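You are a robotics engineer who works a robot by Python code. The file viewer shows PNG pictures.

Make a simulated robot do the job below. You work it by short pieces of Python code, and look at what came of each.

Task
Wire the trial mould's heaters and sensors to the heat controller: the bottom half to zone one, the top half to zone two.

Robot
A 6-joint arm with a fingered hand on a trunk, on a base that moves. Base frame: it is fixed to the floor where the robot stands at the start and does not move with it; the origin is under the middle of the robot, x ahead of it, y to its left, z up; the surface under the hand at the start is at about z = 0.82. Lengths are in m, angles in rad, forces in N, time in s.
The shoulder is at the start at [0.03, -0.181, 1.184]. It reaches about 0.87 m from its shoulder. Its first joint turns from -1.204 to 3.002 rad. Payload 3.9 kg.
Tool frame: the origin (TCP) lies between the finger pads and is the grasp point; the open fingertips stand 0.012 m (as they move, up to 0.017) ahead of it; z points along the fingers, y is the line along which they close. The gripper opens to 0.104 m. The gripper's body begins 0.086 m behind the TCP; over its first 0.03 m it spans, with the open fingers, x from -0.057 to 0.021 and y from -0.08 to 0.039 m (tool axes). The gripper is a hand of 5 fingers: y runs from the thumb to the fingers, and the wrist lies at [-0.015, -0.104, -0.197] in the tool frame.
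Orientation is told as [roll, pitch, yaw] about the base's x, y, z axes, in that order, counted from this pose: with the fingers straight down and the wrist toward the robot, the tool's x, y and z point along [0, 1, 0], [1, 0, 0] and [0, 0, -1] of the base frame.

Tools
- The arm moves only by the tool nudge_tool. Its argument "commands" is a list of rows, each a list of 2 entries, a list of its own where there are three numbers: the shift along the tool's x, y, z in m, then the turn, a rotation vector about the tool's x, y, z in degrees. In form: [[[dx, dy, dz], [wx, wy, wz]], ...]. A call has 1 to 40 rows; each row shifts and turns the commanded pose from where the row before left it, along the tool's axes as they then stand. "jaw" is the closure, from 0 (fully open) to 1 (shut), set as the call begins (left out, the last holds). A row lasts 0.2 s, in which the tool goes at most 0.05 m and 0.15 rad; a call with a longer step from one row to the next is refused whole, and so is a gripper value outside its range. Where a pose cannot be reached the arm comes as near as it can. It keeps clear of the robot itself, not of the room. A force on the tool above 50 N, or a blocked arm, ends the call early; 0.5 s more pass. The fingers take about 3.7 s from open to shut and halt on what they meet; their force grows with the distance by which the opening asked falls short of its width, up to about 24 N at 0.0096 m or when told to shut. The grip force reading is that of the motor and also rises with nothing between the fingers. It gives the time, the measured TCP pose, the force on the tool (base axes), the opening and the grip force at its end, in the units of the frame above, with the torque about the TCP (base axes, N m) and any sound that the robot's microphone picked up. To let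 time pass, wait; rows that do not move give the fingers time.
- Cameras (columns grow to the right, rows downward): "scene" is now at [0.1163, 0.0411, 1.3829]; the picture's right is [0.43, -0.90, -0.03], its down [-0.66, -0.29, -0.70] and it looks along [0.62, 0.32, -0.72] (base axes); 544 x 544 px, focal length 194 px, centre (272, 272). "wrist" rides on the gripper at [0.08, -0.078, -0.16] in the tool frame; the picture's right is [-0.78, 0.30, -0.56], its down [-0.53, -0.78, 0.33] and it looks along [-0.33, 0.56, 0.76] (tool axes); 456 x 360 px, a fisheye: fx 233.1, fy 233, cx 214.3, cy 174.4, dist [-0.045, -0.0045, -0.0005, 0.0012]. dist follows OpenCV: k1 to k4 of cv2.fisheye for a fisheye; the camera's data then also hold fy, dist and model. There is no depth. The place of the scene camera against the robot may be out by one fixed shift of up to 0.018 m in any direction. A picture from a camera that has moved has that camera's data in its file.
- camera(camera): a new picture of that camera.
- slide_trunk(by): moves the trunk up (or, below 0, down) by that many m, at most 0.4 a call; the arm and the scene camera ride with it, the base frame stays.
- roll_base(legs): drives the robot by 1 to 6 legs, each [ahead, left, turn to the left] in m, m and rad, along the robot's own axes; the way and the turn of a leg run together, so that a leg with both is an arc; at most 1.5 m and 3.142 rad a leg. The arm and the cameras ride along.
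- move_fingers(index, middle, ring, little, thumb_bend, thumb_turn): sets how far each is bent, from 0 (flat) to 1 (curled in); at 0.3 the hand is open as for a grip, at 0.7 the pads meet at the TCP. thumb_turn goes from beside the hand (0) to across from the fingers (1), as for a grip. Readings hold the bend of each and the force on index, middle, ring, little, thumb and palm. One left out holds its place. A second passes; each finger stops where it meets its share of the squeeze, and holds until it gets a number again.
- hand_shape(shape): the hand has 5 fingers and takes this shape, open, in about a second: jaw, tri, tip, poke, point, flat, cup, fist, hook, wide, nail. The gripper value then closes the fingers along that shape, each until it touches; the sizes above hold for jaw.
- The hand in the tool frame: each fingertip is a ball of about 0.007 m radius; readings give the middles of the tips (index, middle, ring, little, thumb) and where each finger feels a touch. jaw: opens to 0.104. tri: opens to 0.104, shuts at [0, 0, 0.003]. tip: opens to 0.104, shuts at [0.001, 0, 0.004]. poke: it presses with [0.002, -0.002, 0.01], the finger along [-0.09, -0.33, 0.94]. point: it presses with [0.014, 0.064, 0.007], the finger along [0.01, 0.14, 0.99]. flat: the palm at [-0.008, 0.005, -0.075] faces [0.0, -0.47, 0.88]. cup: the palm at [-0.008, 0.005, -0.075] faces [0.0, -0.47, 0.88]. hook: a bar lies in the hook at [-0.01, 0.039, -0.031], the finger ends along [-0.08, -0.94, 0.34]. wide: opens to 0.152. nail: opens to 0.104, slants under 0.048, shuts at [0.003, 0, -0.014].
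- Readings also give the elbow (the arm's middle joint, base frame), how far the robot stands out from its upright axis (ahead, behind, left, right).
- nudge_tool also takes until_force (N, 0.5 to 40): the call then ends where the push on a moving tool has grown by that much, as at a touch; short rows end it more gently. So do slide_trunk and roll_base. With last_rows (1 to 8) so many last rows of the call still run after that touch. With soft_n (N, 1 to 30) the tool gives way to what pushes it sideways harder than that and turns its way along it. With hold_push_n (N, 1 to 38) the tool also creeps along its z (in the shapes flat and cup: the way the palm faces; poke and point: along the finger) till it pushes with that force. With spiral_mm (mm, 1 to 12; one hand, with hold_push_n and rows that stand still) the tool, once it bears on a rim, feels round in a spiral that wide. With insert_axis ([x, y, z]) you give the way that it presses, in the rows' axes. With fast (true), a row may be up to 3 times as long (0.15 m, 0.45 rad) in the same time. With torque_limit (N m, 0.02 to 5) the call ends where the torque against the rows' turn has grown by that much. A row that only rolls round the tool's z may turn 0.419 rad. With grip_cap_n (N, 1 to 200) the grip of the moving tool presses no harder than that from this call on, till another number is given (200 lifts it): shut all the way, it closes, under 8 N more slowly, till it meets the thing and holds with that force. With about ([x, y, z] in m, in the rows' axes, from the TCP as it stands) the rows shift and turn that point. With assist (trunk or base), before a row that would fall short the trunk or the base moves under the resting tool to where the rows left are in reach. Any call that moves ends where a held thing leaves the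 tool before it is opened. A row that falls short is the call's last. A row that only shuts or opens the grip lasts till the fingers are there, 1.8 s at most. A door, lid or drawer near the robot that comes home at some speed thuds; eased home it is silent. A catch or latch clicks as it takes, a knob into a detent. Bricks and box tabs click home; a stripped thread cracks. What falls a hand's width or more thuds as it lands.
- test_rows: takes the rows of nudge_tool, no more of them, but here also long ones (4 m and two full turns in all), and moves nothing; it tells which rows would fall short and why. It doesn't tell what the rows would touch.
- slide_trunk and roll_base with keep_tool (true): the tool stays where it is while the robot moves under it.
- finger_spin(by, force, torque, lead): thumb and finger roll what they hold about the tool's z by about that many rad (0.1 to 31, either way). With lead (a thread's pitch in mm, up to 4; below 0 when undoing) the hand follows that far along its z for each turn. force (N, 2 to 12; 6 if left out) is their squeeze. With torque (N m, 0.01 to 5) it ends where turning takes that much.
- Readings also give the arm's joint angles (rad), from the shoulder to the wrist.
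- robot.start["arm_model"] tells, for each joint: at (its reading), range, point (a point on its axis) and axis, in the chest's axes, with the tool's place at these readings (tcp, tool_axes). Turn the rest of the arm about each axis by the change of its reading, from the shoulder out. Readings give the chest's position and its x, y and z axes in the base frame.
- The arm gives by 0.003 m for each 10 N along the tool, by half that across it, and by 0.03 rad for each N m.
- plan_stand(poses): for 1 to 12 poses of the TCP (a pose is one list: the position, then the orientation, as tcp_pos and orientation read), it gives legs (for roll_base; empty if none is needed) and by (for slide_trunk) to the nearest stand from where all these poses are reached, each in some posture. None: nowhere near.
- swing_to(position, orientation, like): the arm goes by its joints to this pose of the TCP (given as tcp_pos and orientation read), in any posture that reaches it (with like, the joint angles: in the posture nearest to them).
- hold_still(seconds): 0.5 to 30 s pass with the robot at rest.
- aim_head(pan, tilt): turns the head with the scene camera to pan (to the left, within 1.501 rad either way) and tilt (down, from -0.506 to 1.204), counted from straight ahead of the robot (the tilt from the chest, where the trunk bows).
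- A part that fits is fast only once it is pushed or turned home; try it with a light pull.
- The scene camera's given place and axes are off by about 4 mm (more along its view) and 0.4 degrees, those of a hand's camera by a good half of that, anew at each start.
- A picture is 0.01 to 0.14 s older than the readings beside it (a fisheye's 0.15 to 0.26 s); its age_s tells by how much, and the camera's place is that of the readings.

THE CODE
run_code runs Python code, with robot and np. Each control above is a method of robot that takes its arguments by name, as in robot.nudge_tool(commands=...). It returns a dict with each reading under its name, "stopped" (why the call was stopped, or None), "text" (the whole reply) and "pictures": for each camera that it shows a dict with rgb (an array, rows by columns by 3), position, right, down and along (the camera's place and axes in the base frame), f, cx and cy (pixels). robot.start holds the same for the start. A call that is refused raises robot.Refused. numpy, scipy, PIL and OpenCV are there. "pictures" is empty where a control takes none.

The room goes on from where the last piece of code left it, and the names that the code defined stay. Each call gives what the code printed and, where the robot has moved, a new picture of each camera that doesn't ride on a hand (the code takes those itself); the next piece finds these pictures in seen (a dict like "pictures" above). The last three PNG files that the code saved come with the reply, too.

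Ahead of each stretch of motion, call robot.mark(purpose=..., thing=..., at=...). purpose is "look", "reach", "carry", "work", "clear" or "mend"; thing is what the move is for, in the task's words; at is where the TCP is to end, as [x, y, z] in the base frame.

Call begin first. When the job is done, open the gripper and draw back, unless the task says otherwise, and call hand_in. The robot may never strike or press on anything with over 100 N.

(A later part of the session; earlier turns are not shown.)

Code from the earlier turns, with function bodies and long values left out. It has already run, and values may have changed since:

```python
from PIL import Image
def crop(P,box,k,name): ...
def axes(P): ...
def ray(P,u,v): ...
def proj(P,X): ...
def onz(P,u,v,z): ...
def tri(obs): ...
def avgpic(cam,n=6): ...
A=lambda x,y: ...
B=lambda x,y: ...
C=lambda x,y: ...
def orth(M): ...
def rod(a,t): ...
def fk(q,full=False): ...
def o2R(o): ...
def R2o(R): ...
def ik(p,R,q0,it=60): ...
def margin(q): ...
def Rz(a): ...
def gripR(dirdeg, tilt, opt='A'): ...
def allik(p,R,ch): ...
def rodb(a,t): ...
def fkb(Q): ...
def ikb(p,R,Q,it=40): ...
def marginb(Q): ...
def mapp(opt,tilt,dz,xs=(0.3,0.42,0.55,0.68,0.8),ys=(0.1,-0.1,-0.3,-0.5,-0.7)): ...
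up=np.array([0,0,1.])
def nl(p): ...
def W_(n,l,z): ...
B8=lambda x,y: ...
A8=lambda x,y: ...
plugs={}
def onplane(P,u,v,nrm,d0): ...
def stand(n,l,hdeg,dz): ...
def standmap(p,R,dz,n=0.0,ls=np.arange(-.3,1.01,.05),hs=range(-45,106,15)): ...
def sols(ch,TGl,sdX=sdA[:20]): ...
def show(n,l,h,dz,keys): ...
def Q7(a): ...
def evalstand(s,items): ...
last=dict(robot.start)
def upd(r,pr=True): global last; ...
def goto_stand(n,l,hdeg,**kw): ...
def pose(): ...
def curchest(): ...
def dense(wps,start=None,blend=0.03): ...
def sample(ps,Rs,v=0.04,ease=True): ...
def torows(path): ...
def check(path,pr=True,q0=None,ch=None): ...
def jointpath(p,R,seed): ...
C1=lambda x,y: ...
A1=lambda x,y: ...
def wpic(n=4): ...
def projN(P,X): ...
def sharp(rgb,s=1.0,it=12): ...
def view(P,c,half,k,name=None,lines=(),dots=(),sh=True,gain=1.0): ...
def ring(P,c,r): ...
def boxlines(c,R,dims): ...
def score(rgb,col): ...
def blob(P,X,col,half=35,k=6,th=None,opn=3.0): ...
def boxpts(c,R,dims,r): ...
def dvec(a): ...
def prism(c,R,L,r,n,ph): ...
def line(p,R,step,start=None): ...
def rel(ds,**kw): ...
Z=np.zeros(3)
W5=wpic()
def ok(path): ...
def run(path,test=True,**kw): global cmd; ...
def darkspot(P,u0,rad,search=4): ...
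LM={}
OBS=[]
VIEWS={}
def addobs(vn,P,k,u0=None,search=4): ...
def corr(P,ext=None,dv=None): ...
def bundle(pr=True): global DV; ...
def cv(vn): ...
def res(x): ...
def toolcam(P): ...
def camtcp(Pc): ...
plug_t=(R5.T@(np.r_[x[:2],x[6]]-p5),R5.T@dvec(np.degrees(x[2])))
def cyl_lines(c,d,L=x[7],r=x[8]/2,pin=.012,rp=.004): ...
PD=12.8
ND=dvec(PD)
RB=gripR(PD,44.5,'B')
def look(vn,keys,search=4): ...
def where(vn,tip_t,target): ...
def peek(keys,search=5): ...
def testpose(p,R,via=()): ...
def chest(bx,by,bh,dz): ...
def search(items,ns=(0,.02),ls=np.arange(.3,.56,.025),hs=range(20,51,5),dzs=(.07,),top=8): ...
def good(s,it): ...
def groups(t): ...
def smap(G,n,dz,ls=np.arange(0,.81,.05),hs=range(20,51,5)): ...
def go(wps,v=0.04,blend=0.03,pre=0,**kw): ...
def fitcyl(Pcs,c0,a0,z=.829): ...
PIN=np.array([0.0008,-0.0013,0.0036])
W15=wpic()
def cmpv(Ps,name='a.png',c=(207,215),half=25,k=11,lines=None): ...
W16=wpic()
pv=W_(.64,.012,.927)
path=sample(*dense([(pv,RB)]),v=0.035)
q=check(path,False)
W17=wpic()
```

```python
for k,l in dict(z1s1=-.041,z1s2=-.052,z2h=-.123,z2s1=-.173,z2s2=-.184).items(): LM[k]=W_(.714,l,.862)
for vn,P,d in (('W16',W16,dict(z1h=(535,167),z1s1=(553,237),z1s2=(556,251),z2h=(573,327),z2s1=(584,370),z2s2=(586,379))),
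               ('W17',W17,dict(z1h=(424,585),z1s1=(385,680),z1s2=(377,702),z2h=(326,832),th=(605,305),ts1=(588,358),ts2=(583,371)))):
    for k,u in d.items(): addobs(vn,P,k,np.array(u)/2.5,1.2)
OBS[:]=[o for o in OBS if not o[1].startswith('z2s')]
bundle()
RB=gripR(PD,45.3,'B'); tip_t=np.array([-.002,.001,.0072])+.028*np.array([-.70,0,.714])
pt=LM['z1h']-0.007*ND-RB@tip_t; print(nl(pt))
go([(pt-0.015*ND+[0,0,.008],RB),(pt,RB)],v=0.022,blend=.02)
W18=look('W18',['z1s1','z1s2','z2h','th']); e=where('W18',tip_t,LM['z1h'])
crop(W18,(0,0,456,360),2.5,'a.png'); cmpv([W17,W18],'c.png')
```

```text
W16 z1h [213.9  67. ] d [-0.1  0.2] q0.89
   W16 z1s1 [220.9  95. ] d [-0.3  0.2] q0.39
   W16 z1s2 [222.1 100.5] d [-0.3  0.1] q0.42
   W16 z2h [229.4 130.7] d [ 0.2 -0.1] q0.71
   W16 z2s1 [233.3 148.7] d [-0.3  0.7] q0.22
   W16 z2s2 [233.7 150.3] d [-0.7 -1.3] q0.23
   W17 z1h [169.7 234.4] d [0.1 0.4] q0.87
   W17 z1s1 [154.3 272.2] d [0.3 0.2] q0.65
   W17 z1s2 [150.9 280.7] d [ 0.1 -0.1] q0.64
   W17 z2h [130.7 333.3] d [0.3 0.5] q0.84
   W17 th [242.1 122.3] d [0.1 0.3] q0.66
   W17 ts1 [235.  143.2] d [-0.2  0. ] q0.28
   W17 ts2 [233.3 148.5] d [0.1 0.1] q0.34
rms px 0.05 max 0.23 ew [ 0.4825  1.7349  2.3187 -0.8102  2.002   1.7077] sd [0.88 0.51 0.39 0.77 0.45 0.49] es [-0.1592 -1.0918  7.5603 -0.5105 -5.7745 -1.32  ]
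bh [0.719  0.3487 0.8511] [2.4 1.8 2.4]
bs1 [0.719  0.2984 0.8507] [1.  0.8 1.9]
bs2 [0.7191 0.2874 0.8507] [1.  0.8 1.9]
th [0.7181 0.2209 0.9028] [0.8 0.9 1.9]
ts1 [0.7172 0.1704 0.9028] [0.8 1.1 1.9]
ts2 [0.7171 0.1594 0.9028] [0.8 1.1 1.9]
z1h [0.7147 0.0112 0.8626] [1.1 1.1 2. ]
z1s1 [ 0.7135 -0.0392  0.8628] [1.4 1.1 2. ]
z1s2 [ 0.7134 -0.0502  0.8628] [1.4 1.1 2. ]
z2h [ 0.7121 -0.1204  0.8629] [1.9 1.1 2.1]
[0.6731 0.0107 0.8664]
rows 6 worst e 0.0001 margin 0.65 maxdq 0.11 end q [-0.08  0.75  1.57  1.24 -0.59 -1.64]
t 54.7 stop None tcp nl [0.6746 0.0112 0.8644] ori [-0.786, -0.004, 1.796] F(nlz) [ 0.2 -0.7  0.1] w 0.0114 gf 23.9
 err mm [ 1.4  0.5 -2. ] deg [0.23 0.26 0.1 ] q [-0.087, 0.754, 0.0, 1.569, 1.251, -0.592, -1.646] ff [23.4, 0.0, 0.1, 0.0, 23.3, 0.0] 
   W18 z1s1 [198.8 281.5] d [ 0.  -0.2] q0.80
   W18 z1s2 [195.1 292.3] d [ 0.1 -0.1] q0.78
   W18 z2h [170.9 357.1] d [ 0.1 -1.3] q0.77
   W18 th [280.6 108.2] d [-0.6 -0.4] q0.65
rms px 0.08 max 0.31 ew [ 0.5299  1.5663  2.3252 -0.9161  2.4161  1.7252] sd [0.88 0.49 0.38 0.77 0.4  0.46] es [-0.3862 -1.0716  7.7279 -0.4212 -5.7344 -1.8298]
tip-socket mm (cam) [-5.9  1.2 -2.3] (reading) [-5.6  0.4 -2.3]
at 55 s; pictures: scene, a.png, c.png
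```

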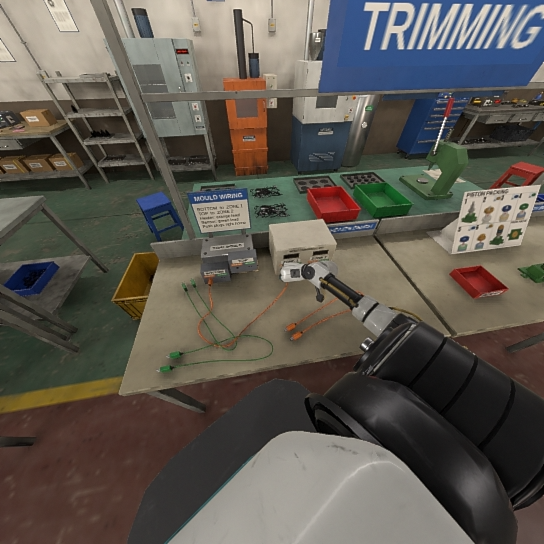

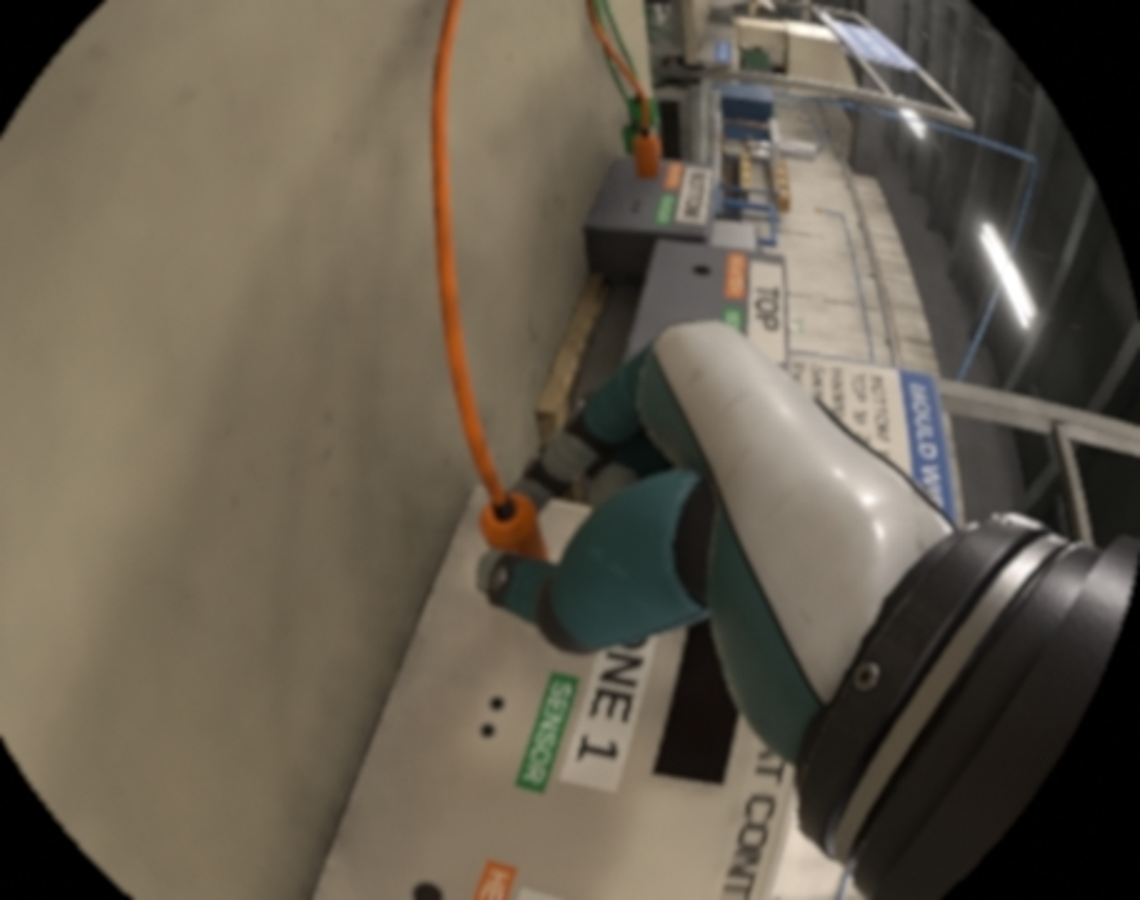

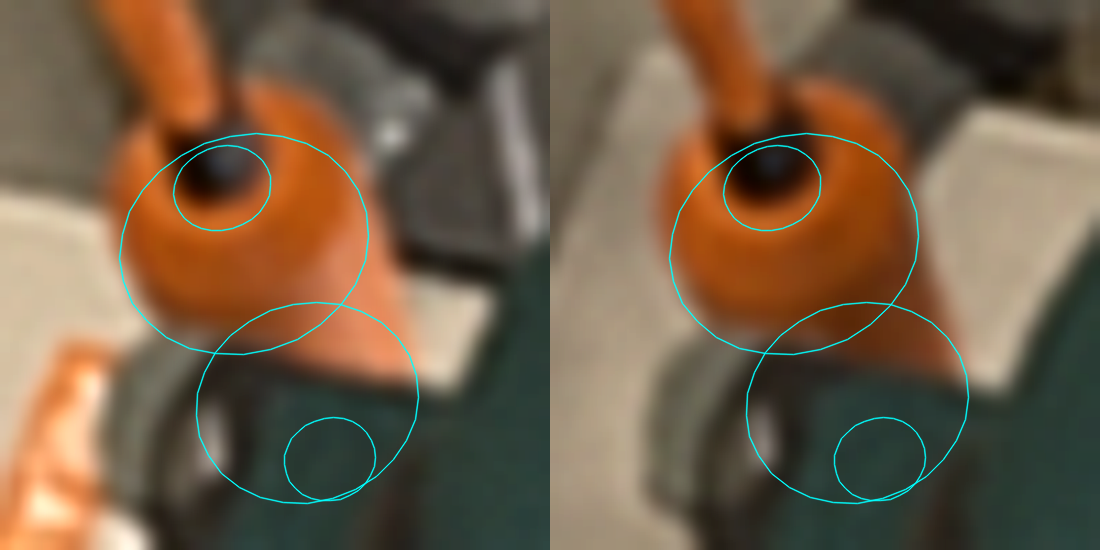

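```python
OBS[:]=[o for o in OBS if o[:2]!=('W18','z2h')]; bundle(False)
robot.mark(purpose='work',thing='push the orange heater plug into zone one',at=(LM['z1h']-.02*ND+[0,0,.003]).tolist())
r=rel([W_(.002,-.0014,.0018)]+[.002*ND]*9,until_force=5)
P=peek(['z1s1','z1s2']); p,R=camtcp(corr(P)); print(nl(p+R@tip_t-LM['z1h'])*1000, nl(pose()[0]+R@tip_t-LM['z1h'])*1000)
cmpv([W18,P],'c.png')
```

```text
rms px 0.05 max 0.22 ew [ 0.4603  1.8562  2.3064 -1.1267  2.6776  2.1641] sd [0.88 0.5  0.38 0.77 0.41 0.46] es [-0.1585 -1.0713  7.4949 -0.4119 -5.5831 -1.3523]
t 56.8 stop stopped in row 7: the force on the tool changed by as much as was asked; the commanded pose now lies on the row's line, as far along as the tool got tcp nl [0.6821 0.0097 0.8656] ori [-0.785, -0.003, 1.796] F(nlz) [-2.8 -0.2  0.2] w 0.0118 gf 23.5
 err mm [-12.4   0.1  -0.6] deg [-0.06  0.06  0.  ] q [-0.054, 0.752, 0.0, 1.538, 1.271, -0.613, -1.67] ff [23.7, 0.1, 0.0, 0.0, 23.4, 0.1] 
 !! stopped in row 7: the force on the tool changed by as much as was asked; the commanded pose now lies on the row's line, as far along as the tool got
{'z1s1': array([195.1752, 277.5122]), 'z1s2': array([191.3053, 288.7545])}
[3.0435 0.0525 0.3871] [ 2.2289 -0.748  -1.2498]
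at 57 s; pictures: scene, c.png
```

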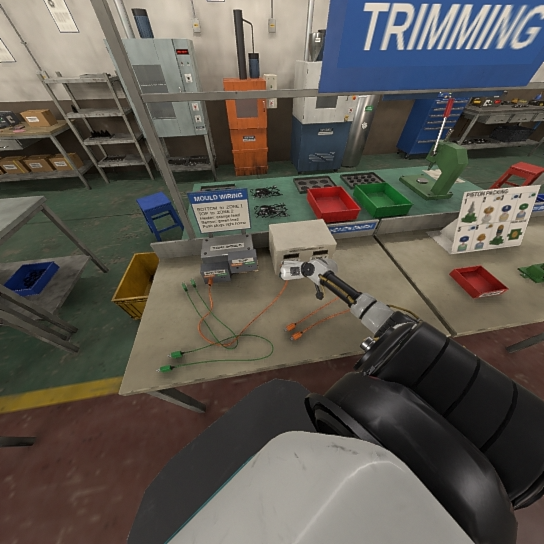

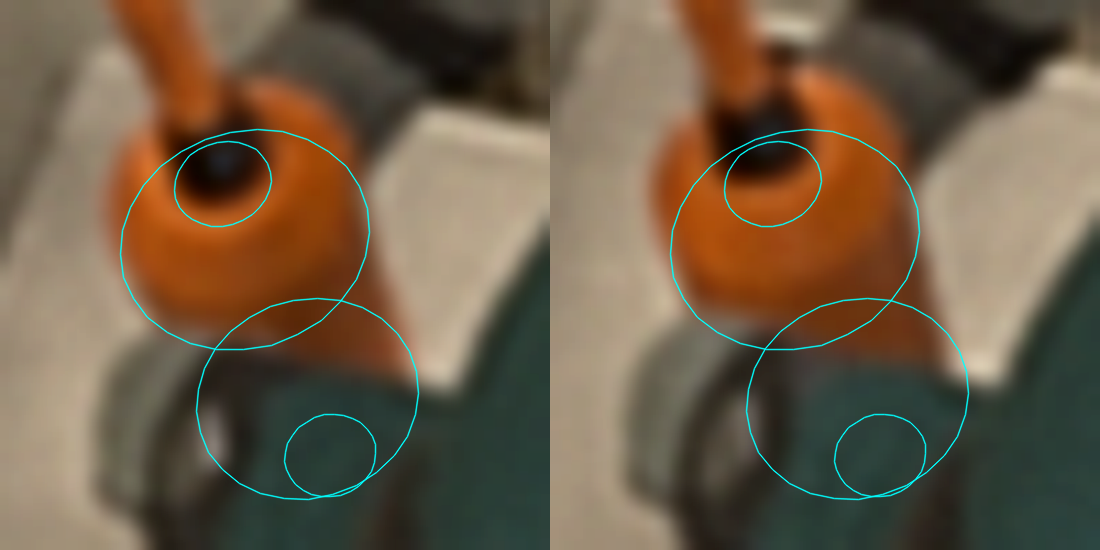

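```python
W19=P
r=rel([.001*ND]*6+[Z,Z],until_force=5)
P=peek(['z1s1','z1s2']); p,R=camtcp(corr(P)); print(nl(p+R@tip_t-LM['z1h'])*1000, nl(pose()[0]+R@tip_t-LM['z1h'])*1000,last['touch'],last['ft_torque'])
cmpv([W19,P],'c.png')
```

```text
t 58.5 stop stopped in row 6: the force on the tool changed by as much as was asked; the commanded pose now lies on the row's line, as far along as the tool got tcp nl [0.6826 0.0084 0.8662] ori [-0.785, -0.005, 1.794] F(nlz) [-3.9 -0.5 -0.5] w 0.0118 gf 24.5
 err mm [-5.5 -1.3  0.6] deg [ 0.11 -0.   -0.11] q [-0.054, 0.75, 0.0, 1.536, 1.271, -0.613, -1.67] ff [23.7, 0.1, 0.1, 0.0, 23.9, 0.0] 
 !! stopped in row 6: the force on the tool changed by as much as was asked; the commanded pose now lies on the row's line, as far along as the tool got
{'z1s1': array([196.3442, 277.5208]), 'z1s2': array([192.4473, 288.766 ])}
[ 1.7911  0.1595 -1.525 ] [ 2.7211 -2.0828 -0.6957] [[0.001, 0.01, 0.0037], None, None, None, [0.0007, -0.0079, 0.0032]] [-0.02, -0.01, -0.03]
at 58 s; pictures: scene, c.png
```

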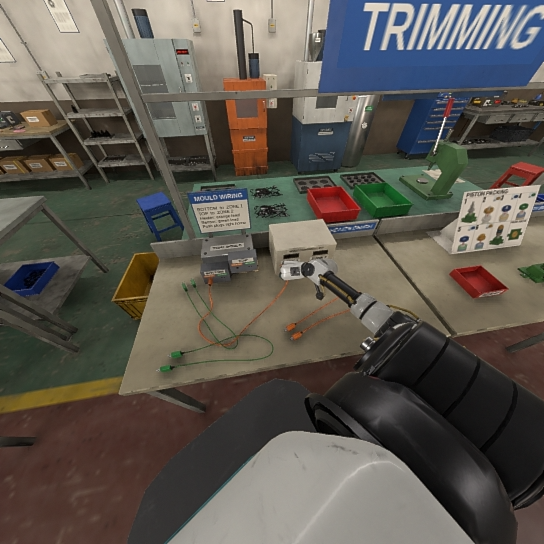

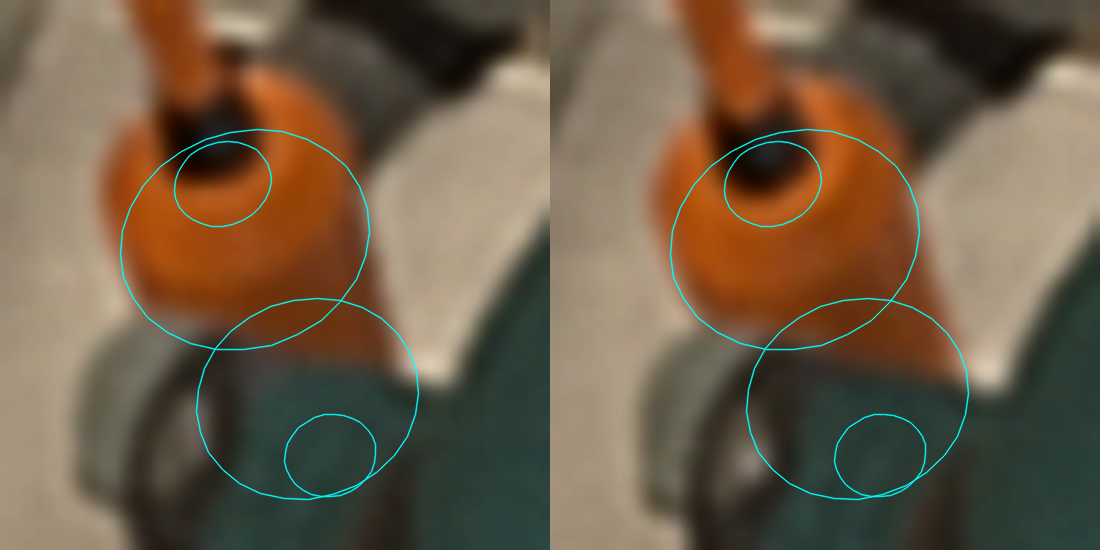

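```python
def spiral(F=7,mm=3,n=3):
    p,R=pose()
    return run([(p,R)]*(n+1),test=False,hold_push_n=F,spiral_mm=mm,insert_axis=(R.T@ND).tolist())
W20=P
r=spiral()
P=peek(['z1s1','z1s2']); p,R=camtcp(corr(P)); print(nl(p+R@tip_t-LM['z1h'])*1000, nl(pose()[0]+R@tip_t-LM['z1h'])*1000,last['touch'],last['ft_torque'])
cmpv([W20,P],'c.png')
```

```text
t 62.2 stop stopped in row 3: it sank and bears again, or is held from two sides; the commanded pose is now the measured one tcp nl [0.6886 0.0092 0.8674] ori [-0.778, 0.001, 1.784] F(nlz) [-2.6 -0.5  0. ] w 0.0113 gf 24.4
 err mm [6.  0.8 1.2] deg [-0.34  0.41 -0.57] q [-0.026, 0.738, 0.0, 1.515, 1.248, -0.632, -1.66] ff [23.2, 0.0, 0.1, 0.1, 23.6, 0.0] meanF [-3.5 -0.6 -0.3]
 !! the tool went since the first touch: [0.0063, 0.0019, -0.0001]
 !! stopped in row 3: it sank and bears again, or is held from two sides; the commanded pose is now the measured one
{'z1s1': array([194.1332, 276.2347]), 'z1s2': array([190.1042, 287.6247])}
[ 8.6736  0.7196 -0.1821] [ 8.6552 -1.5534  0.2603] [[0.0009, 0.0108, 0.0033], None, None, None, [0.0001, -0.009, 0.0029]] [0.0, -0.03, -0.03]
at 62 s; pictures: scene, c.png
```

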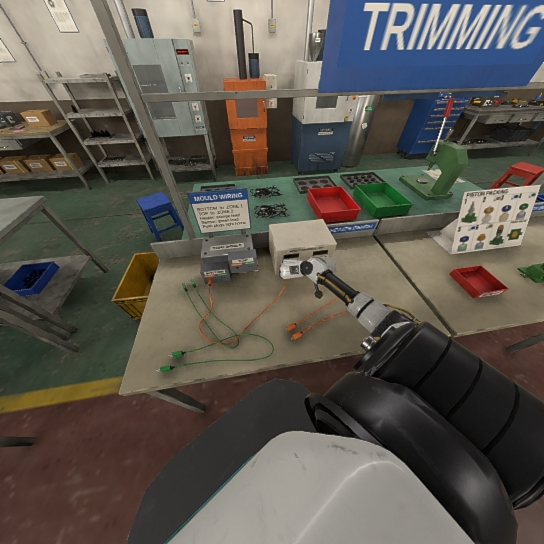

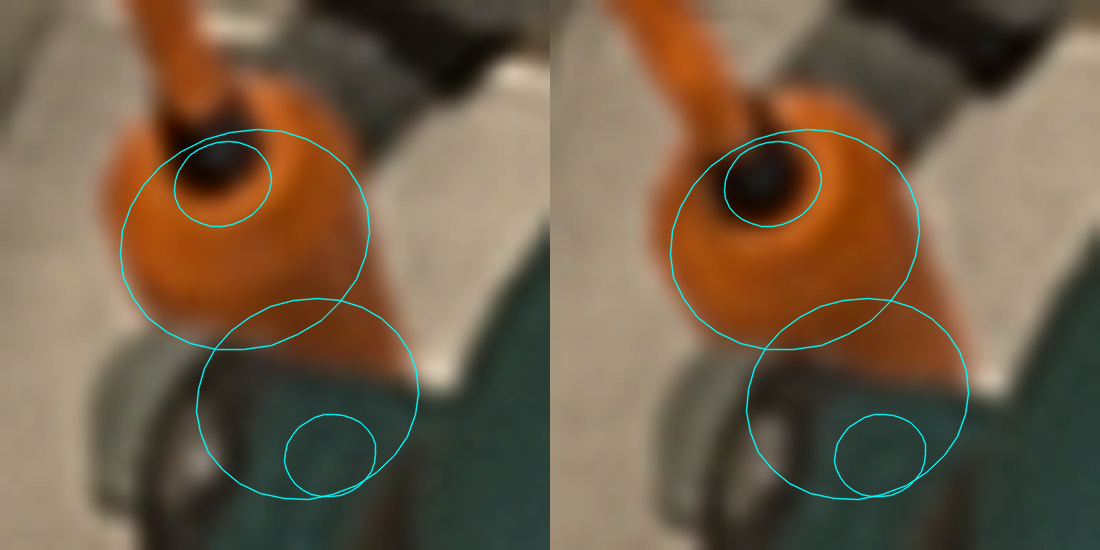

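```python
W21=P
r=rel([.002*ND]*4+[.0013*ND]*7+[Z,Z],until_force=16)
P=peek(['z1s1','z1s2']); p,R=camtcp(corr(P)); print(nl(p+R@tip_t-LM['z1h'])*1000, nl(pose()[0]+R@tip_t-LM['z1h'])*1000,last['touch'],last['ft_torque'])
cmpv([W21,P],'c.png')
```

```text
t 64.5 stop stopped in row 9: the force on the tool changed by as much as was asked; the commanded pose now lies on the row's line, as far along as the tool got tcp nl [0.6926 0.0111 0.8668] ori [-0.768, -0.007, 1.792] F(nlz) [-7.3  0.4  2.1] w 0.0124 gf 23.8
 err mm [-13.    2.1  -0.6] deg [0.47 0.56 0.46] q [0.002, 0.733, 0.0, 1.487, 1.274, -0.658, -1.688] ff [25.6, 0.1, 0.1, 0.0, 25.1, 0.1] 
 !! stopped in row 9: the force on the tool changed by as much as was asked; the commanded pose now lies on the row's line, as far along as the tool got
{'z1s1': array([193.6289, 277.5171]), 'z1s2': array([189.4595, 289.1827])}
[12.5049  1.502  -1.2663] [12.6605  0.5423 -0.7283] [[0.0014, 0.0091, 0.0044], None, None, None, [0.0018, -0.009, 0.0032]] [0.0, 0.0, 0.03]
at 64 s; pictures: scene, c.png
```

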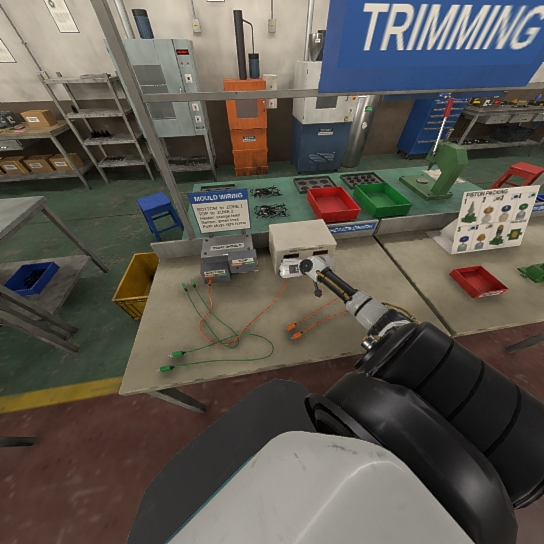

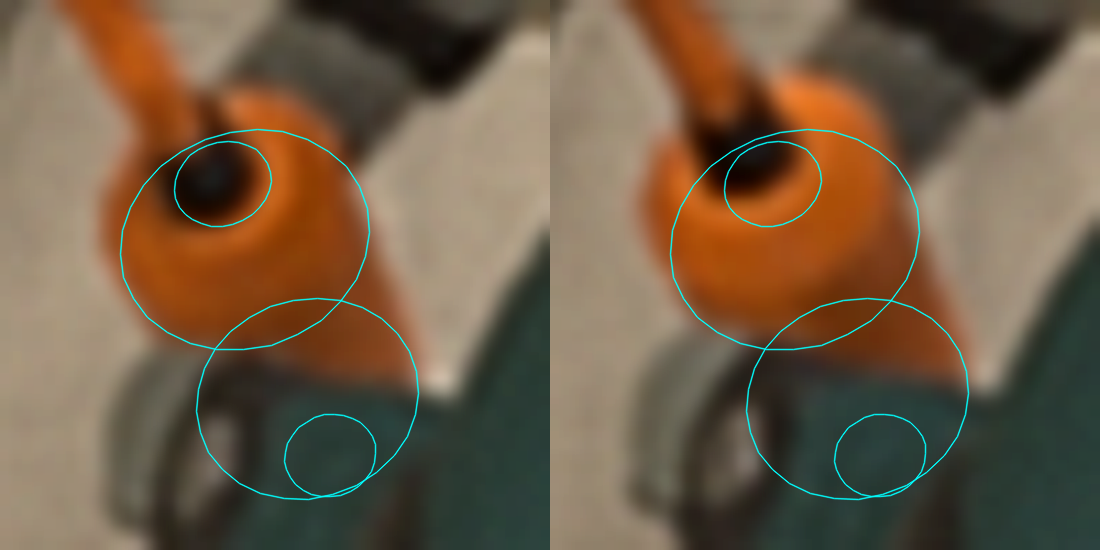

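```python
W22=P
r=rel([.002*ND]*4+[.001*ND]*8+[Z,Z],until_force=19)
P=peek(['z1s1','z1s2']); p,R=camtcp(corr(P)); print(nl(p+R@tip_t-LM['z1h'])*1000, nl(pose()[0]+R@tip_t-LM['z1h'])*1000,last['touch'],last['ft_torque'])
cmpv([W22,P],'c.png')
```

```text
t 67.4 stop None tcp nl [0.7001 0.0094 0.8667] ori [-0.765, 0.001, 1.793] F(nlz) [-23.7  -0.1   6.1] w 0.0132 gf 23.9
 err mm [-8.5 -1.5 -0.1] deg [-0.46  0.18  0.06] q [0.054, 0.716, 0.0, 1.433, 1.271, -0.691, -1.714] ff [27.8, 0.0, 0.0, 0.0, 27.8, 0.0] meanF [-23.6   0.5   5.9]
 !! heard: snap
{'z1s1': array([190.0343, 274.3819]), 'z1s2': array([185.688 , 286.4139])}
[19.115   2.1013 -1.2733] [20.149  -1.1844 -0.9947] [[0.0007, 0.0099, 0.0043], None, None, None, [0.0043, -0.0079, 0.0019]] [-0.04, 0.05, 0.12]
at 67 s; pictures: scene, c.png
```

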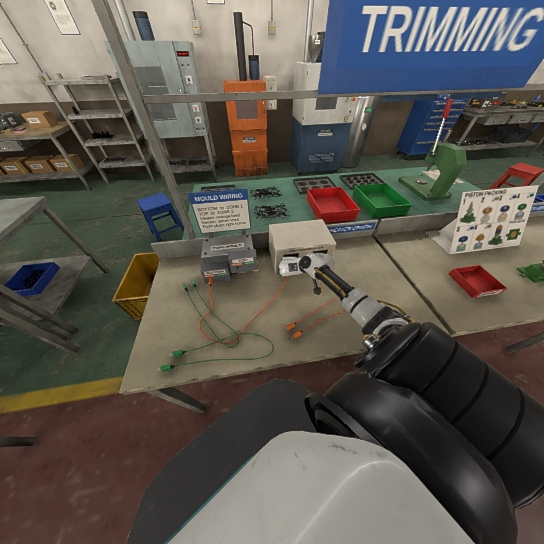

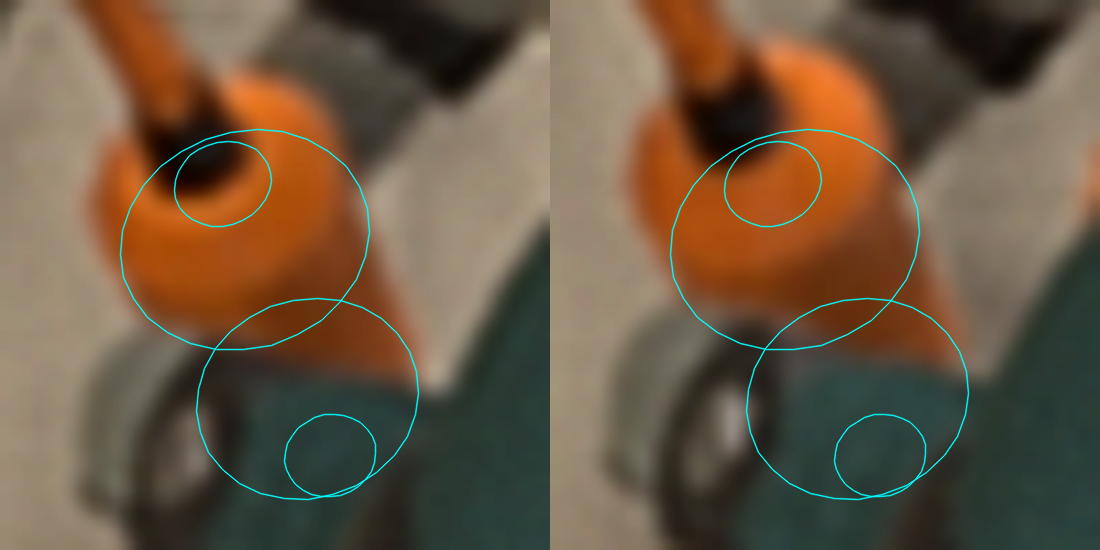

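```python
r=rel([-.003*ND]*4+[-.0012*ND]*3+[Z,Z])
P=peek(['z1s1','z1s2']); p,R=camtcp(corr(P)); print(nl(p+R@tip_t-LM['z1h'])*1000)
o1a=fitcyl([cv('W16'),cv('W13')],plugs['o1a'][0],123); o1b=fitcyl([cv('W16'),cv('W13')],plugs['o1b'][0],123)
view(cv('W16'),(72,290),45,11,'a.png',cyl_lines(o1a[0],dvec(o1a[1]))+cyl_lines(o1b[0],dvec(o1b[1])),gain=1.3)
p,R=pose()
for nm,(c,a) in (('a',o1a),('b',o1b)):
  for t in (15,22):
    Rg=gripR(123,t,'A')
    path=sample(*dense([(p-.03*ND+[0,0,.035],R),(c+[0,0,.045],Rg),(c+[0,0,.003],Rg)])); print(nm,t); check(path,nm=='a' and t==22); print(ok(path))
```

```text
t 69.3 stop None tcp nl [0.6984 0.0093 0.866 ] ori [-0.778, 0.001, 1.783] F(nlz) [3.6 1.6 1.1] w 0.0129 gf 23.9
 err mm [13.8 -0.3 -0.7] deg [-0.01 -0.74 -0.57] q [0.005, 0.728, 0.0, 1.487, 1.25, -0.649, -1.677] ff [24.8, 0.0, 0.1, 0.1, 23.5, 0.0] meanF [3.8 1.3 1.1]
{'z1s1': array([191.1993, 274.8072]), 'z1s2': array([186.9643, 286.6841])}
[17.0893  0.4706 -0.706 ]
fit [0.4207 0.1472 2.1712 0.0248 0.0169] 124.39902167453803 rms 1.78
fit [0.3879 0.1247 2.1565 0.0258 0.0162] 123.55673996976958 rms 1.83
a.png origin 27 245 k 11
a 15
rows 15 worst e 0.0002 margin 0.34 maxdq 0.29 end q [-0.63  0.62  2.06  0.41 -0.68  0.56]
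True
a 22
[0.698 0.009 0.866] [ 0.02  0.72  1.47  1.25 -0.66 -1.69] e0.0001 m1.04 elb [ 0.26 -0.14  1.09] wr [ 0.57 -0.09  1.02]
[0.691 0.009 0.875] [-0.02  0.75  1.53  1.23 -0.64 -1.63] e0.0000 m0.98 elb [ 0.26 -0.16  1.09] wr [ 0.56 -0.09  1.03]
[0.673 0.01  0.895] [-0.12  0.81  1.67  1.17 -0.6  -1.48] e0.0000 m0.85 elb [ 0.25 -0.18  1.11] wr [ 0.54 -0.09  1.05]
[0.651 0.012 0.899] [-0.21  0.84  1.76  1.07 -0.56 -1.22] e0.0000 m0.76 elb [ 0.23 -0.19  1.11] wr [ 0.52 -0.09  1.05]
[0.632 0.015 0.897] [-0.26  0.85  1.81  0.98 -0.55 -0.99] e0.0000 m0.70 elb [ 0.22 -0.2   1.12] wr [ 0.51 -0.08  1.06]
[0.613 0.018 0.894] [-0.31  0.85  1.86  0.89 -0.55 -0.77] e0.0000 m0.65 elb [ 0.21 -0.21  1.12] wr [ 0.5  -0.08  1.06]
[0.595 0.021 0.892] [-0.36  0.86  1.9   0.81 -0.54 -0.56] e0.0000 m0.61 elb [ 0.21 -0.21  1.12] wr [ 0.48 -0.08  1.06]
[0.576 0.024 0.89 ] [-0.41  0.86  1.94  0.75 -0.54 -0.36] e0.0000 m0.57 elb [ 0.2  -0.22  1.13] wr [ 0.47 -0.07  1.06]
[0.557 0.027 0.888] [-0.46  0.87  1.98  0.69 -0.54 -0.16] e0.0000 m0.54 elb [ 0.19 -0.22  1.13] wr [ 0.46 -0.07  1.06]
[0.538 0.03  0.885] [-0.51  0.88  2.01  0.64 -0.54  0.02] e0.0000 m0.50 elb [ 0.18 -0.23  1.14] wr [ 0.44 -0.07  1.06]
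[0.52  0.033 0.883] [-0.56  0.89  2.04  0.59 -0.54  0.2 ] e0.0000 m0.47 elb [ 0.18 -0.23  1.14] wr [ 0.43 -0.07  1.06]
[0.501 0.036 0.881] [-0.61  0.89  2.07  0.55 -0.53  0.38] e0.0000 m0.45 elb [ 0.17 -0.24  1.15] wr [ 0.42 -0.07  1.06]
[0.482 0.039 0.879] [-0.66  0.9   2.09  0.51 -0.52  0.54] e0.0000 m0.42 elb [ 0.16 -0.24  1.15] wr [ 0.4  -0.07  1.06]
[0.464 0.042 0.876] [-0.71  0.9   2.11  0.48 -0.51  0.7 ] e0.0000 m0.40 elb [ 0.15 -0.25  1.16] wr [ 0.39 -0.07  1.05]
[0.445 0.045 0.87 ] [-0.75  0.88  2.12  0.47 -0.51  0.82] e0.0000 m0.39 elb [ 0.14 -0.25  1.16] wr [ 0.38 -0.07  1.05]
[0.443 0.045 0.844] [-0.68  0.75  2.06  0.56 -0.55  0.63] e0.0000 m0.45 elb [ 0.12 -0.23  1.13] wr [ 0.37 -0.07  1.02]
[0.443 0.045 0.832] [-0.65  0.71  2.03  0.59 -0.55  0.56] e0.0000 m0.48 elb [ 0.12 -0.22  1.12] wr [ 0.37 -0.07  1.01]
rows 16 worst e 0.0001 margin 0.39 maxdq 0.26 end q [-0.65  0.71  2.03  0.59 -0.55  0.56]
True
b 15
rows 15 worst e 0.0001 margin 0.27 maxdq 0.30 end q [-0.78  0.65  2.11  0.3  -0.58  0.67]
True
b 22
rows 16 worst e 0.0001 margin 0.22 maxdq 0.34 end q [-0.81  0.75  2.07  0.47 -0.44  0.68]
True
at 69 s; pictures: scene, a.png
```

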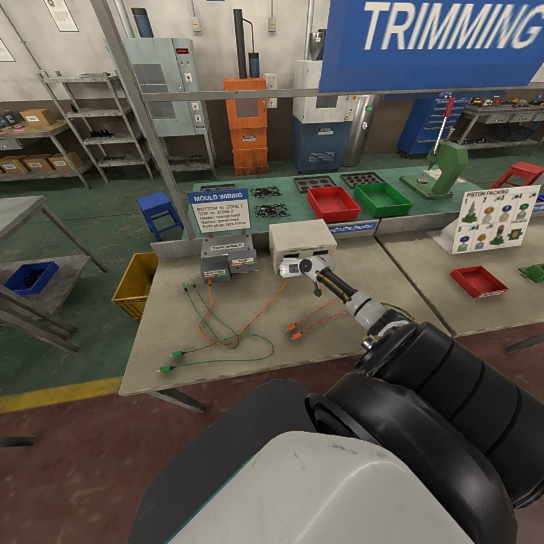

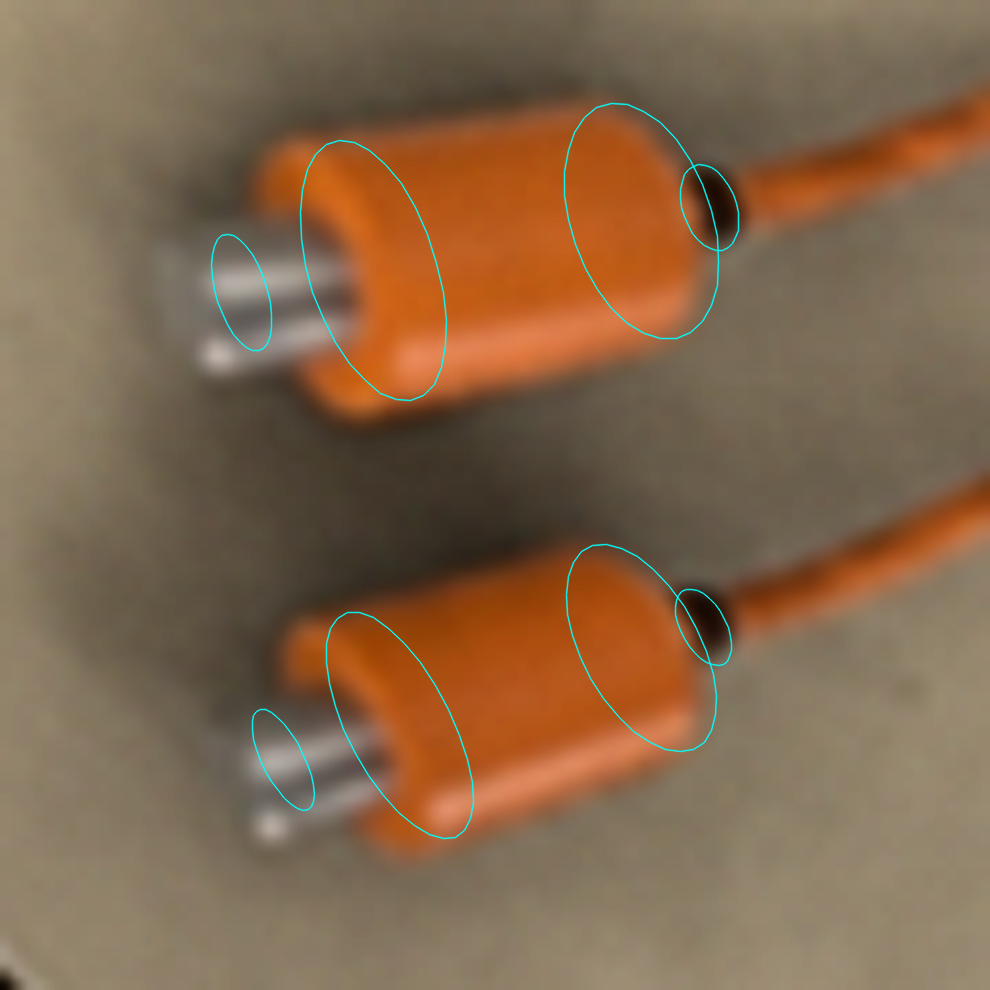

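```python
def go(wps,v=0.04,blend=0.03,pre=0,post=1,**kw):
    path=sample(*dense(wps,blend=blend),v=v); path=[path[0]]*pre+path+[path[-1]]*post; check(path,False); return run(path,**kw)
p,R=pose()
robot.mark(purpose='clear',thing='orange heater plug in zone one',at=(p-.03*ND+[0,0,.035]).tolist())
rel([.001*ND,Z],jaw=0.70)
c,a=o1a; c=c+.001*dvec(a); Rg=gripR(a,20,'A'); pg=c-0.004*dvec(a)-Rg@PIN
robot.mark(purpose='reach',thing='plug of the second orange heater lead',at=pg.tolist())
go([(p-.025*ND+[0,0,.04],R),(pg+[0,0,.04],Rg)])
W23=wpic(); crop(W23,(0,0,456,360),2.5,'a.png')
def cyl_lines(c,d,L=.030,r=.0095,pin=.012,rp=.005):
    a=np.cross(d,up); a/=np.linalg.norm(a); b=np.cross(a,d); t=np.linspace(0,2*np.pi,30)[:,None]; ci=np.cos(t)*a+np.sin(t)*b
    return [c-L/2*d+r*ci,c+L/2*d+r*ci,c+(L/2+pin)*d+rp*ci,c-(L/2+.006)*d+.0035*ci]
o1a=fitcyl([corr(W23)],*o1a); o1b=fitcyl([corr(W23)],*o1b)
view(corr(W23),(o1a[0]+o1b[0])/2,50,10,'b.png',cyl_lines(o1a[0],dvec(o1a[1]))+cyl_lines(o1b[0],dvec(o1b[1])),gain=1.3);
```

```text
t 71.7 stop None tcp nl [0.6967 0.009  0.8653] ori [-0.778, 0.001, 1.783] F(nlz) [ 0.2  0.3 -0.1] w 0.0323 gf 0.1
 err mm [-2.7 -0.3 -0.7] deg [0. 0. 0.] q [0.005, 0.728, 0.0, 1.484, 1.255, -0.649, -1.682] ff [0.0, 0.0, 0.1, 0.0, 0.0, 0.1] 
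rows 16 worst e 0.0001 margin 0.39 maxdq 0.26 end q [-0.75  0.91  2.12  0.47 -0.51  0.82]
t 75.7 stop None tcp nl [0.444  0.0419 0.8717] ori [0.349, 0.001, 0.605] F(nlz) [-0.2 -0.5  0. ] w 0.0323 gf 0.0
 err mm [-2.5  1.2 -0.4] deg [-0.02  0.05  0.26] q [-0.763, 0.915, 0.0, 2.129, 0.45, -0.506, 0.836] ff [0.0, 0.0, 0.1, 0.0, 0.0, 0.0] 
fit [0.4188 0.1503 2.2731 0.0315 0.0141] 130.2369946457884 rms 1.15
fit [0.3855 0.1267 2.133  0.0309 0.0159] 122.20936428759813 rms 0.63
b.png origin 136 196 k 10
at 76 s; pictures: scene, a.png, b.png
```

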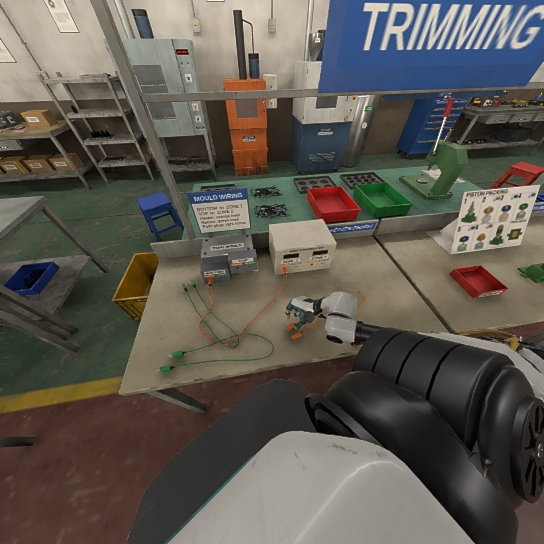

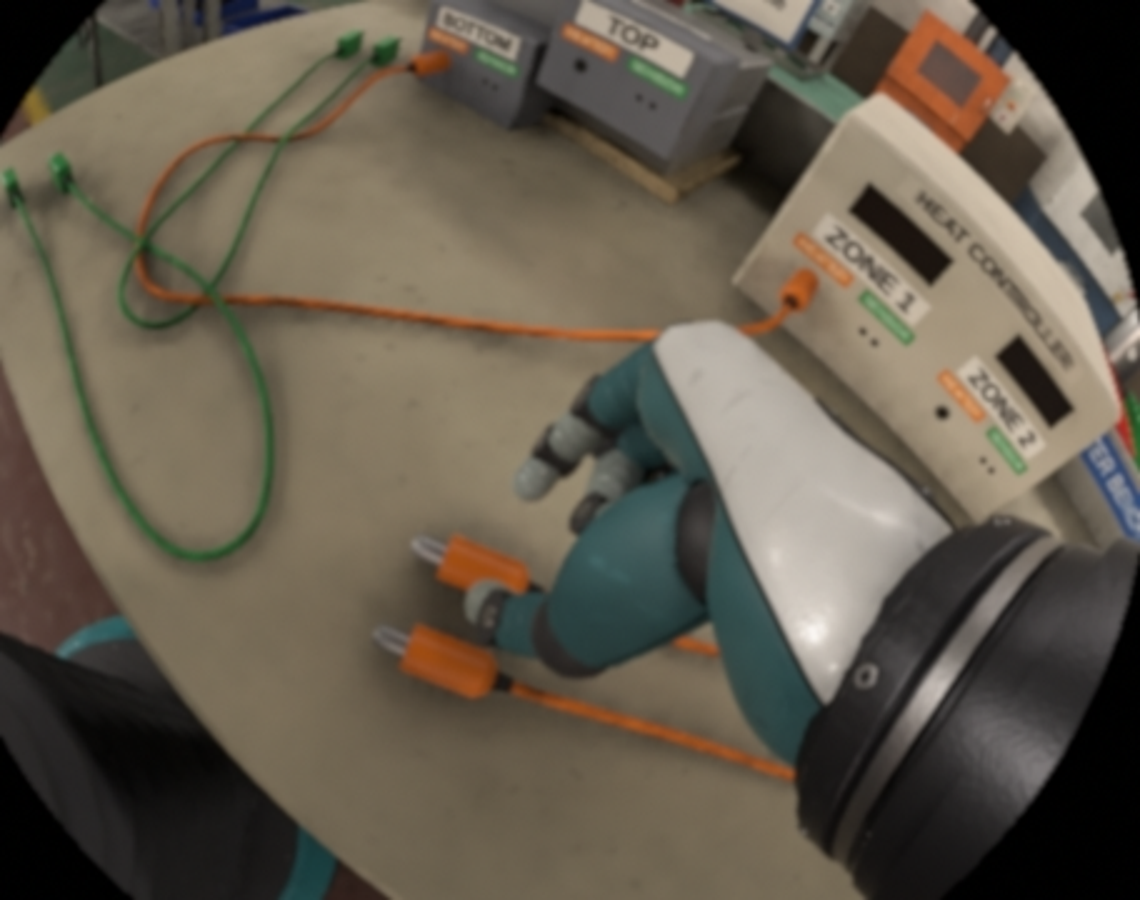

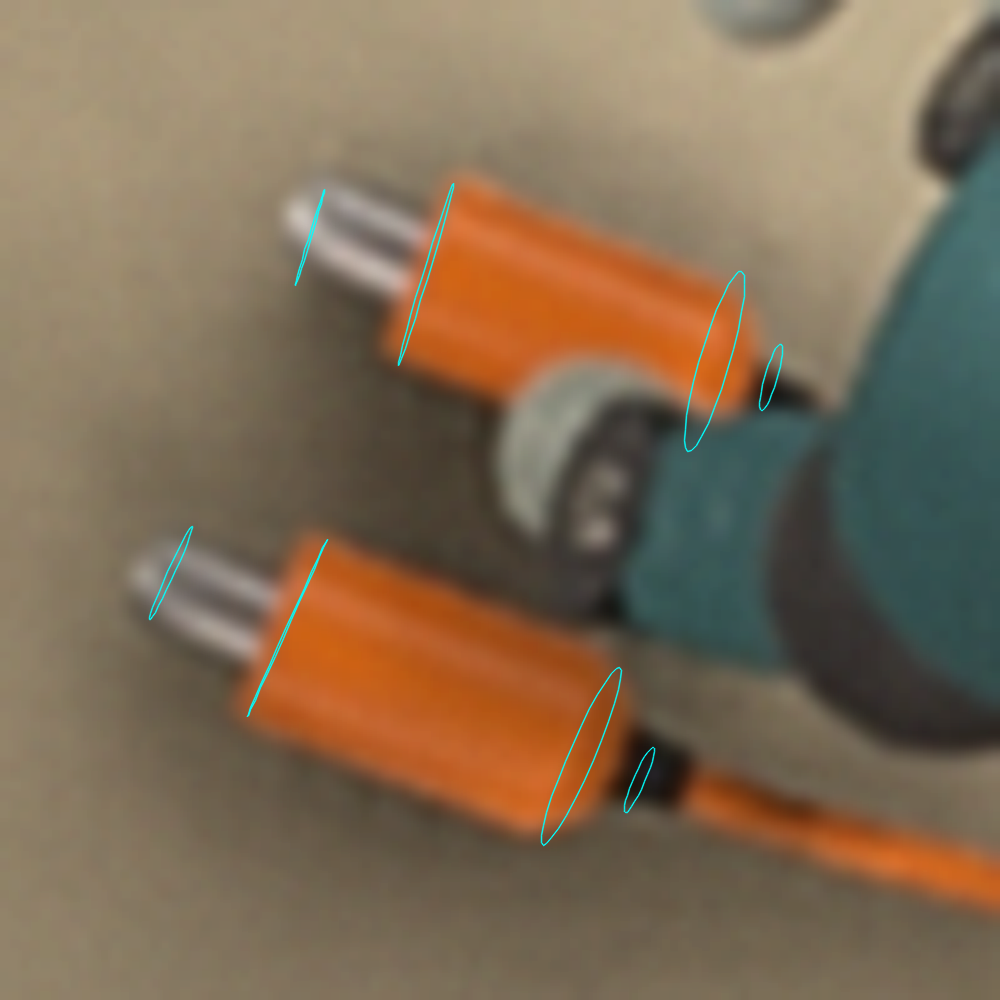

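```python
for k in ('th','ts1','ts2','z1s1','z1s2','z2h'): addobs('W23',W23,k,None,2)
addobs('W23',W23,'z2s1',np.array([982,462])/2.5,1);addobs('W23',W23,'z2s2',np.array([991,470])/2.5,1)
bundle()
def pp(P,org,k,pts,z): return [onz(P,org[0]+x/k,org[1]+y/k,z) for x,y in pts]
def ang(d): return np.degrees(np.arctan2(d[1],d[0]))
Pc=cv('W23')
A_=pp(Pc,(136,196),10,[(283,211),(418,260),(755,385)],.829); B_=pp(Pc,(136,196),10,[(128,570),(268,622),(622,757),(685,782)],.829)
print(A_,ang(A_[0]-A_[2]),np.linalg.norm(A_[0]-A_[1]),np.linalg.norm(A_[2]-A_[1])); print(B_,ang(B_[0]-B_[3]),np.linalg.norm(B_[0]-B_[1]),np.linalg.norm(B_[2]-B_[1]))
a=ang(A_[0]-A_[2]); face=A_[1]; o1b_face=(B_[1],ang(B_[0]-B_[3]))
PIN=np.array([0.0006,0,0.0035]); Rg=gripR(a,20,'A'); pg=face-.019*dvec(a)-Rg@PIN+[0,0,-.0005]
go([(pg+[0,0,.022],Rg),(pg,Rg)],v=.015,blend=.015,post=2)
W24=look('W24',['th','ts1','ts2','z1s1','z1s2','z2h'],2); p,R=camtcp(cv('W24')); print('cam err',nl(p-pg)*1000)
ft=np.array(last['fingertips'])
view(cv('W24'),(195,220),50,10,'a.png',[ring(W24,p+R@ft[i],.007) for i in (0,4)]+cyl_lines(face-.015*dvec(a),dvec(a),pin=.015),gain=1.2);
```

```text
W23 th [232.3  26.3] d [-2.3 -0.5] q0.69
   W23 ts1 [255.6  39.2] d [-2.4 -0.8] q0.28
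   W23 ts2 [261.1  42.4] d [-2.3 -0.8] q0.30
   W23 z1s1 [345.2 132.7] d [-1.4 -1.3] q0.40
   W23 z1s2 [349.8 137.1] d [-1.3 -1.3] q0.38
   W23 z2h [376.9 165.2] d [-0.8 -1.1] q0.80
   W23 z2s1 [393.3 184.3] d [ 0.5 -0.5] q0.34
   W23 z2s2 [396.5 188.2] d [0.1 0.2] q0.34
rms px 0.05 max 0.19 ew [2.6242 2.2776 1.876  1.6932 2.8475 2.2531] sd [0.48 0.43 0.31 0.62 0.38 0.44] es [-0.7564 -2.1492  6.8719  0.0806 -5.8056 -2.5744]
bh [0.7183 0.3491 0.8537] [2.4 1.7 1.8]
bs1 [0.7184 0.2989 0.8533] [0.9 0.6 1. ]
bs2 [0.7184 0.2879 0.8533] [0.9 0.6 1. ]
th [0.7175 0.2217 0.9052] [0.6 0.7 1. ]
ts1 [0.7167 0.1713 0.9052] [0.6 0.8 1. ]
ts2 [0.7167 0.1603 0.9052] [0.6 0.8 1. ]
z1h [0.7149 0.0121 0.865 ] [0.9 0.9 1.1]
z1s1 [ 0.7139 -0.0383  0.8652] [1.1 0.9 1.1]
z1s2 [ 0.7139 -0.0494  0.8652] [1.2 0.9 1.1]
z2h [ 0.7129 -0.1197  0.8652] [1.6 0.9 1.2]
z2s1 [ 0.7152 -0.1725  0.8637] [17.4  5.3  8.4]
z2s2 [ 0.7151 -0.1837  0.8637] [17.3  5.8  8.3]
[array([0.403 , 0.1734, 0.829 ]), array([0.4118, 0.1621, 0.829 ]), array([0.4331, 0.133 , 0.829 ])] 126.66017028133446 0.014298877910382923 0.035983752509045425
[array([0.37  , 0.1506, 0.829 ]), array([0.3785, 0.1394, 0.829 ]), array([0.399 , 0.1102, 0.829 ]), array([0.4025, 0.1046, 0.829 ])] 125.2806690319849 0.014030023359021126 0.035715006153981835
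rows 7 worst e 0.0001 margin 0.38 maxdq 0.11 end q [-0.63  0.73  2.02  0.65 -0.58  0.46]
t 77.2 stop None tcp nl [0.4489 0.0418 0.8328] ori [0.352, -0.001, 0.637] F(nlz) [-0.8  0.3  1.6] w 0.0325 gf 0.0
 err mm [ 2.4 -0.6  1.2] deg [ 0.18  0.01 -0.16] q [-0.641, 0.747, 0.0, 2.025, 0.646, -0.564, 0.482] ff [0.0, 0.0, 0.0, 0.1, 1.7, 0.1] meanF [-0.3 -0.3  1.7]
   W24 th [245.2  10.2] d [1. 1.] q0.78
   W24 ts1 [270.   23.2] d [1.1 1.1] q0.31
   W24 ts2 [275.6  26.4] d [1.1 1.1] q0.37
   W24 z1s1 [363.8 123. ] d [0.8 1.2] q0.43
   W24 z1s2 [368.6 128. ] d [0.7 1.3] q0.44
   W24 z2h [396.1 158.9] d [0.7 1.3] q0.83
rms px 0.05 max 0.19 ew [1.9287 2.0555 2.068  1.5554 2.5333 1.8787] sd [0.4  0.39 0.3  0.56 0.37 0.44] es [-0.7478 -1.7006  7.0566 -0.0592 -5.7869 -2.8067]
cam err [2.0481 0.8137 0.6616]
a.png origin 145 170 k 10
at 77 s; pictures: scene, a.png
```

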